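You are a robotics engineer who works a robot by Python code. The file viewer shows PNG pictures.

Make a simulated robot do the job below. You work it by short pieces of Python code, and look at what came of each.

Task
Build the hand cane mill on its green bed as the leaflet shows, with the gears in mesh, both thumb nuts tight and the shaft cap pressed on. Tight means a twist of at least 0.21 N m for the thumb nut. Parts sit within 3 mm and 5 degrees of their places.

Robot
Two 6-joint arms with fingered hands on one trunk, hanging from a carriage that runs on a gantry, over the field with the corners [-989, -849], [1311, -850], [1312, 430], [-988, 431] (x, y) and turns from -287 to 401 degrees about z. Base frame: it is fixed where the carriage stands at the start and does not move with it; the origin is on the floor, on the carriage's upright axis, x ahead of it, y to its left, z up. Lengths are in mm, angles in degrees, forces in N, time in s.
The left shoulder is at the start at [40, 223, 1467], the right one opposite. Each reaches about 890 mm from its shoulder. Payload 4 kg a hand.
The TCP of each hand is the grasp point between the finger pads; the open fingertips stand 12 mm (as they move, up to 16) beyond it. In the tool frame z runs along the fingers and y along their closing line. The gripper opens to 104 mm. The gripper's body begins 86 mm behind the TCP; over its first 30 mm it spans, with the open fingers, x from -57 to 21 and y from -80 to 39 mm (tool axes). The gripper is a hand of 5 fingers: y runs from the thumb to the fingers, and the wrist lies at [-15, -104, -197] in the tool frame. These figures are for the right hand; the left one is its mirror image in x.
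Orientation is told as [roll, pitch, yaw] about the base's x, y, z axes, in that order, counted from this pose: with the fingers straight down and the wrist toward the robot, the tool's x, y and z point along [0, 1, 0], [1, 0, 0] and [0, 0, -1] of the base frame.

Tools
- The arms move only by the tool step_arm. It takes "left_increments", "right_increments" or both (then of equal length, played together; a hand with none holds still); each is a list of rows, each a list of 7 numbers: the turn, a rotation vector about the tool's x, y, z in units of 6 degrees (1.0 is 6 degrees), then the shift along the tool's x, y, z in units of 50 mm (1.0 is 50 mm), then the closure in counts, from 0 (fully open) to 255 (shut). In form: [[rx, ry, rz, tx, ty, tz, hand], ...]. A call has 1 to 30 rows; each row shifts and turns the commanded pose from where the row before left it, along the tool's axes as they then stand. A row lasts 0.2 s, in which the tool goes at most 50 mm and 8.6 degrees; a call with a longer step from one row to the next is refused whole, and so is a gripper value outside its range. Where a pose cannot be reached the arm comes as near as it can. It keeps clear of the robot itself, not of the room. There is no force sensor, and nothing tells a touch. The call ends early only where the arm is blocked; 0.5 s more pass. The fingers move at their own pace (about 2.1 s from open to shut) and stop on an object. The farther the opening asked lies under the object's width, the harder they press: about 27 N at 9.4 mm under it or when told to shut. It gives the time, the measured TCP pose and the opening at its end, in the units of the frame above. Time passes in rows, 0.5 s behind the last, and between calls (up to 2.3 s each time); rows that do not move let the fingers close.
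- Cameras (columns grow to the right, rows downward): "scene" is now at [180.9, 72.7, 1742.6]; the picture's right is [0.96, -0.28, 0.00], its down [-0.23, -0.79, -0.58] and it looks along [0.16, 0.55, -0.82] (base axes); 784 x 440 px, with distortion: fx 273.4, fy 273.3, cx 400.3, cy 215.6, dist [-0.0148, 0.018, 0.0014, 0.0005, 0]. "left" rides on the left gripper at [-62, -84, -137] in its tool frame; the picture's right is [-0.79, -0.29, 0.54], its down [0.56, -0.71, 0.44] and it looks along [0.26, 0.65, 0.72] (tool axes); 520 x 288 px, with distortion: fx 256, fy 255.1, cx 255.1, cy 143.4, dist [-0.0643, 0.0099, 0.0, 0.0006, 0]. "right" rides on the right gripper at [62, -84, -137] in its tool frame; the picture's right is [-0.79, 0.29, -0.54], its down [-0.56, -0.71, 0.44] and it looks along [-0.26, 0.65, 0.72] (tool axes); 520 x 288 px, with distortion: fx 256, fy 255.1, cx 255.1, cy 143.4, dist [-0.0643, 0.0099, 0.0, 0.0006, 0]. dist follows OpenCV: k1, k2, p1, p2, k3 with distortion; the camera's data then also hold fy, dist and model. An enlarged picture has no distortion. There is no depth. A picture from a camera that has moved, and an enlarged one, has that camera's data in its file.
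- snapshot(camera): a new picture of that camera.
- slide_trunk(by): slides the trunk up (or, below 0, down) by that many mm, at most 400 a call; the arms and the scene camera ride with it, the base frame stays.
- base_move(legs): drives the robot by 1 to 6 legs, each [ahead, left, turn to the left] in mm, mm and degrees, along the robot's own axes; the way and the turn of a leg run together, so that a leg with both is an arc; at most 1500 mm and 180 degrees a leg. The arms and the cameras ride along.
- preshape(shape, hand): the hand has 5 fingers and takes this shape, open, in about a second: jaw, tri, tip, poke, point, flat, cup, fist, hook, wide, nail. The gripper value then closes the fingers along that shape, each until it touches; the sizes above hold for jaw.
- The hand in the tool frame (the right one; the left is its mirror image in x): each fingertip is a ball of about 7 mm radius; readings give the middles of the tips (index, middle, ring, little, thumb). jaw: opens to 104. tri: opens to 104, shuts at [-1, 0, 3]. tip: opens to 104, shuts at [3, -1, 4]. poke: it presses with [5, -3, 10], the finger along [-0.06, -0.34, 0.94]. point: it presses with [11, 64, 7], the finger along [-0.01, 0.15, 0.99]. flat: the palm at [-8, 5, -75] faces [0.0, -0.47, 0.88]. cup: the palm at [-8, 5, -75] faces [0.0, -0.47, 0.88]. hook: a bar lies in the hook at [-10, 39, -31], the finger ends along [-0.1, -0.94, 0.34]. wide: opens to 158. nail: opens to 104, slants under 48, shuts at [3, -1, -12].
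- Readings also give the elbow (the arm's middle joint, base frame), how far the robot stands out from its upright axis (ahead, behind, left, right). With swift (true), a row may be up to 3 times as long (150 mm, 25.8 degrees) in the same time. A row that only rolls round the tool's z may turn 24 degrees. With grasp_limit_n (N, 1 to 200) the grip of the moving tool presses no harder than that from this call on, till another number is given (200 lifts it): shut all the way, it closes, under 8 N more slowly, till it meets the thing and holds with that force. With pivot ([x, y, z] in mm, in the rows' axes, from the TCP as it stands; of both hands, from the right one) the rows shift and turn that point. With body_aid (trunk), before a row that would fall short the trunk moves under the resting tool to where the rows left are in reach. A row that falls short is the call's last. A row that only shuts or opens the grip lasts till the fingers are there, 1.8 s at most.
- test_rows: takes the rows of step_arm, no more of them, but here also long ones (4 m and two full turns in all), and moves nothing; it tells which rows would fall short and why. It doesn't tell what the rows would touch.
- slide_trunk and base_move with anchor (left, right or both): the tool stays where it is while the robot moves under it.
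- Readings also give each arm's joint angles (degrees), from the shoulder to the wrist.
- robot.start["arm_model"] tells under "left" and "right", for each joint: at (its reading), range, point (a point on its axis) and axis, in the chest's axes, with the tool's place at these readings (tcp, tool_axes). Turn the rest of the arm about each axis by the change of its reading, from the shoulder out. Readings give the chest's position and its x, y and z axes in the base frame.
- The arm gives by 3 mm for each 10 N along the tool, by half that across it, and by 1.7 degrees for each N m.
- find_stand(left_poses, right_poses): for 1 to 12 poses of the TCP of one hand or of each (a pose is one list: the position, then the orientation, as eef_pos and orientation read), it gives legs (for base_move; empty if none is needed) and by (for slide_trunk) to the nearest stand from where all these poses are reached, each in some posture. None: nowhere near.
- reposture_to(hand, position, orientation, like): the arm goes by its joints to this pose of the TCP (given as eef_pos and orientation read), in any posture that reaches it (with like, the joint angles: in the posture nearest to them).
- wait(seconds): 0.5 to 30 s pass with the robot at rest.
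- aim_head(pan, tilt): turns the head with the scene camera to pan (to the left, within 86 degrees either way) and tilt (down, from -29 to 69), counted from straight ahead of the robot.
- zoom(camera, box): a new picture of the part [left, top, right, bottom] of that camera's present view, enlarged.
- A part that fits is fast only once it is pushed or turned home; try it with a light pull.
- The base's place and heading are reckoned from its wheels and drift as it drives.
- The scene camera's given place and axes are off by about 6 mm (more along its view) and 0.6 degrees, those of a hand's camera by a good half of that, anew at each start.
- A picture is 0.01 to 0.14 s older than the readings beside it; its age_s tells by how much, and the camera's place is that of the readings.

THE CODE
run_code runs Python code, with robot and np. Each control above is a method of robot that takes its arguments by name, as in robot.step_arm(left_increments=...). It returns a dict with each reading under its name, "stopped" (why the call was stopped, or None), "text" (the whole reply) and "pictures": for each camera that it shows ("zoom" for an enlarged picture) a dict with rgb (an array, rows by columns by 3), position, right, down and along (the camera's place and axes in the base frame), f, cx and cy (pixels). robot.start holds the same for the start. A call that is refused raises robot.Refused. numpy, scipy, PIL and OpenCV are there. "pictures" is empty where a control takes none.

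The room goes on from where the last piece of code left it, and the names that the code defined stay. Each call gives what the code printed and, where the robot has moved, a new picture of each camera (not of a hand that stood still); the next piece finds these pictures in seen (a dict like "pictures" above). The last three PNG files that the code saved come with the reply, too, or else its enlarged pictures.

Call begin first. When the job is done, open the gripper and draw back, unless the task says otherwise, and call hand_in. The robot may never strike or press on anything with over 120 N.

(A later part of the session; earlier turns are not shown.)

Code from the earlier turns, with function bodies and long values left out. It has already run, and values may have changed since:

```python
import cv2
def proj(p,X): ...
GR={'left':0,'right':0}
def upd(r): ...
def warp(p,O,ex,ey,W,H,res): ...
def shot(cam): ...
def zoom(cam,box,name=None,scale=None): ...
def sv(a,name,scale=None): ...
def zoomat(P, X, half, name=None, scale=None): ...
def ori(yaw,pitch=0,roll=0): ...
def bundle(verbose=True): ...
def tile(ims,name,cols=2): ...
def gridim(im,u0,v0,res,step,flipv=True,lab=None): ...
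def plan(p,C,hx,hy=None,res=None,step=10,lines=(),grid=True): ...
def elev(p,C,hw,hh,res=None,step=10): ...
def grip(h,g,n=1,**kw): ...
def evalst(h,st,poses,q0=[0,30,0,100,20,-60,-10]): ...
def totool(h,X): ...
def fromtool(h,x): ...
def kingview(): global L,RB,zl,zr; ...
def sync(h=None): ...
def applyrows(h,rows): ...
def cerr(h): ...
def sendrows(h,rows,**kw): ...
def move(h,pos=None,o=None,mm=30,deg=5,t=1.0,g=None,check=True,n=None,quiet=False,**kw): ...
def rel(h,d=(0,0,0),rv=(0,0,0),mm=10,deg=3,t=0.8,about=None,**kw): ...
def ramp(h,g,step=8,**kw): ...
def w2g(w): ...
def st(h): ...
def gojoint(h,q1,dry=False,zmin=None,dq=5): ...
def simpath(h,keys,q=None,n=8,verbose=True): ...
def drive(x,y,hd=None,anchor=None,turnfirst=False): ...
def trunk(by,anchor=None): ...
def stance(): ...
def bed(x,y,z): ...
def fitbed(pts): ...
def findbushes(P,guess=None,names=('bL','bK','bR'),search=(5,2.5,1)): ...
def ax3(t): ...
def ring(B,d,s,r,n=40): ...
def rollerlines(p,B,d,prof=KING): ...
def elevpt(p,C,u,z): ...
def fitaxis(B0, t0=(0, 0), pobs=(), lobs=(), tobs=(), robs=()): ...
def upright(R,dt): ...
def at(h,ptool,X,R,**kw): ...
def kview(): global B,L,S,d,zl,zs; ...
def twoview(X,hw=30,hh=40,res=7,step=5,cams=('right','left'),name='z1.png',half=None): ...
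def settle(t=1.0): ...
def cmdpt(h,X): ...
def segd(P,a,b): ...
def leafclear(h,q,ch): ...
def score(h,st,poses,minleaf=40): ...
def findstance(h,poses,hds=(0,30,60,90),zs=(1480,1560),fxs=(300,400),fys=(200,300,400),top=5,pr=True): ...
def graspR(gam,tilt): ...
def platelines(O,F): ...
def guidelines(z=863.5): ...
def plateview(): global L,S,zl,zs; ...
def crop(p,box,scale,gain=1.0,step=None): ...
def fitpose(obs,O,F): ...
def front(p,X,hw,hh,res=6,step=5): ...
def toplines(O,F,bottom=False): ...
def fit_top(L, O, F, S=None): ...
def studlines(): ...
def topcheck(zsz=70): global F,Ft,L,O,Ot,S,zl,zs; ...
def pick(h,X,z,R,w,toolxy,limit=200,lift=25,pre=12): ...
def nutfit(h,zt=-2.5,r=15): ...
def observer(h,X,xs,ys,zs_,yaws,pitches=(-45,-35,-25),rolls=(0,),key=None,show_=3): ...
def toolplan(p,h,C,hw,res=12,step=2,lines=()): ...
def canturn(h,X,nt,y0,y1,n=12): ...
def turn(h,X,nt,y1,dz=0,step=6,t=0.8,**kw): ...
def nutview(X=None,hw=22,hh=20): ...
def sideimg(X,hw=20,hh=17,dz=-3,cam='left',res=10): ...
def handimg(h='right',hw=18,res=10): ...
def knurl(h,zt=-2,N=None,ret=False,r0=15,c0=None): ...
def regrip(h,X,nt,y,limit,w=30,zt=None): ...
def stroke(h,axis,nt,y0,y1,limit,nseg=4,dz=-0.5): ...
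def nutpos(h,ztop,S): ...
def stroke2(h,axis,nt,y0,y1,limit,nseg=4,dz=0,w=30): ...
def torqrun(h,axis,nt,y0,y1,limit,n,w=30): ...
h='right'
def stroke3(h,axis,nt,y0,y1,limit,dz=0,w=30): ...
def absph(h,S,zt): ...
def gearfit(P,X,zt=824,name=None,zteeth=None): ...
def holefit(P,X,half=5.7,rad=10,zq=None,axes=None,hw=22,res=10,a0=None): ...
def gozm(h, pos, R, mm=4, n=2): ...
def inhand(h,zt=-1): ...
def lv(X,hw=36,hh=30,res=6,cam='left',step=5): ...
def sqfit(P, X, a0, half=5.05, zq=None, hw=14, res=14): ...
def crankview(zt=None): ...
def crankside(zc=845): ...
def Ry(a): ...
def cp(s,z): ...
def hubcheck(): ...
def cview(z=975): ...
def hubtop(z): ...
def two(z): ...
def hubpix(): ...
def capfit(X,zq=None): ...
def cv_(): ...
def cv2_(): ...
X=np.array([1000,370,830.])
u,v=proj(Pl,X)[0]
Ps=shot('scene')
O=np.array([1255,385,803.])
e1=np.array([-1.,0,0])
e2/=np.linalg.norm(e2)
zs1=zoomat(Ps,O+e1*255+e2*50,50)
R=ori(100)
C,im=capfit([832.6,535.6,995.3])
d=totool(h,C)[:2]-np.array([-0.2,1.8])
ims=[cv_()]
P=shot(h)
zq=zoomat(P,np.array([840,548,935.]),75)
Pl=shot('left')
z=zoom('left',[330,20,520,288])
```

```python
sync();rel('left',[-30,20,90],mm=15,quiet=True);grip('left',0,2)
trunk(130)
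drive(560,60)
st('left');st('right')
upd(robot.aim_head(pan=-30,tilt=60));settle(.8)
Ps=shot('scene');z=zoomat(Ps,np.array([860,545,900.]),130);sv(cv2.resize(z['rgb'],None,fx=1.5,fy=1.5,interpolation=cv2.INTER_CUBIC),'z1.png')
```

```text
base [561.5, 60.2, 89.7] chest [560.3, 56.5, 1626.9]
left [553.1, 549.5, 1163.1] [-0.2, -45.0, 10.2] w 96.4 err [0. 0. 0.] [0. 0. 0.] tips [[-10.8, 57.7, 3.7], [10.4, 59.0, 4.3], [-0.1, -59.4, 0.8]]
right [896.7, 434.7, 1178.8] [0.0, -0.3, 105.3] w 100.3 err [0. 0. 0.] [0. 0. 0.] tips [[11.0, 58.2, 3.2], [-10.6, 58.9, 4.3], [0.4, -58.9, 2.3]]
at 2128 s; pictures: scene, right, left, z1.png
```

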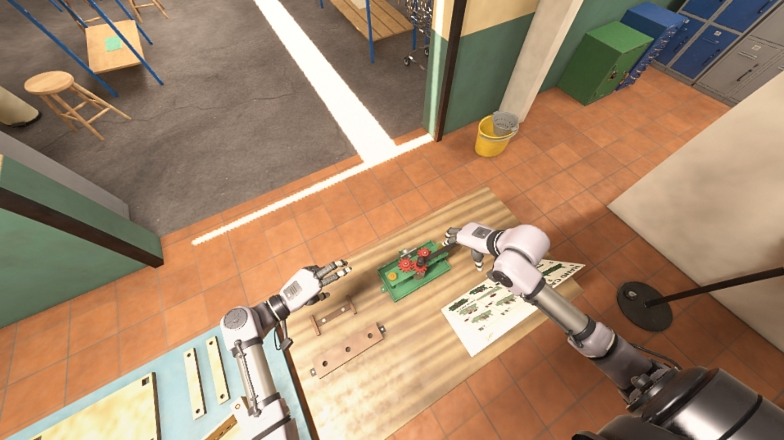

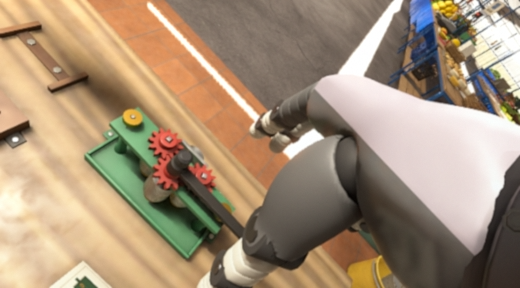

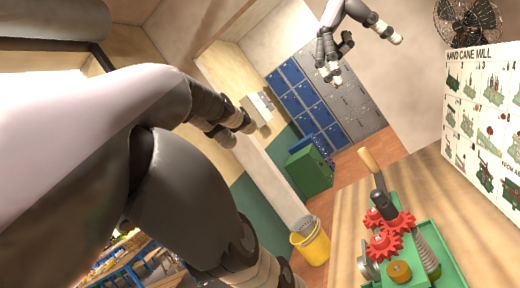

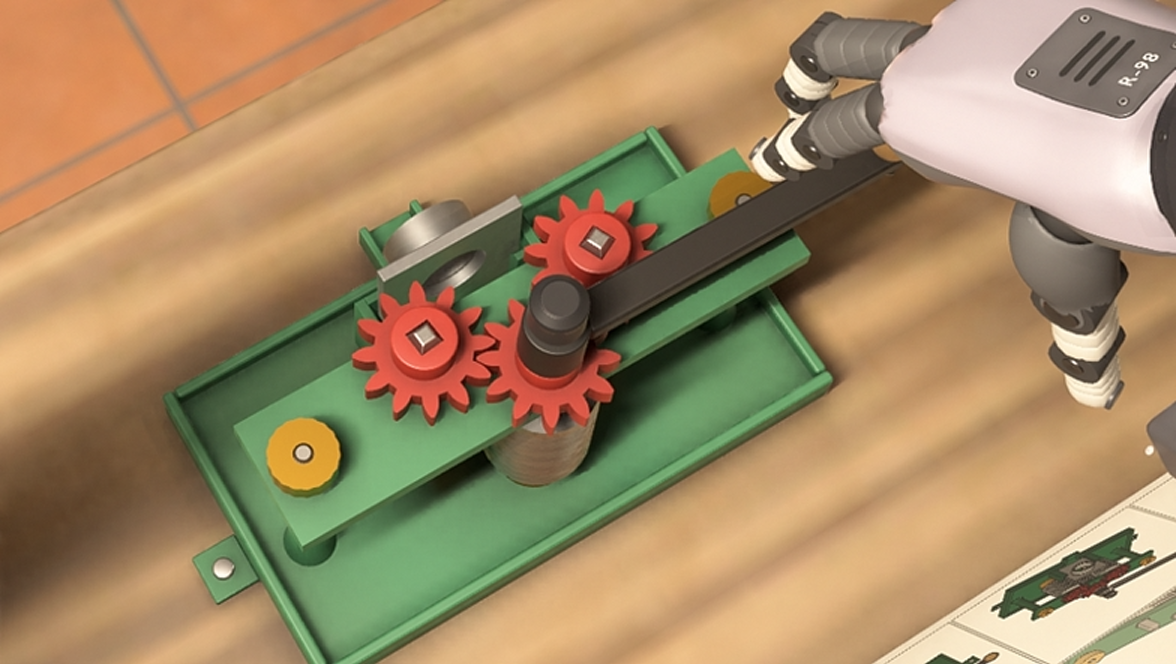

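Request:
hand_in()

```text
Handed in.
```

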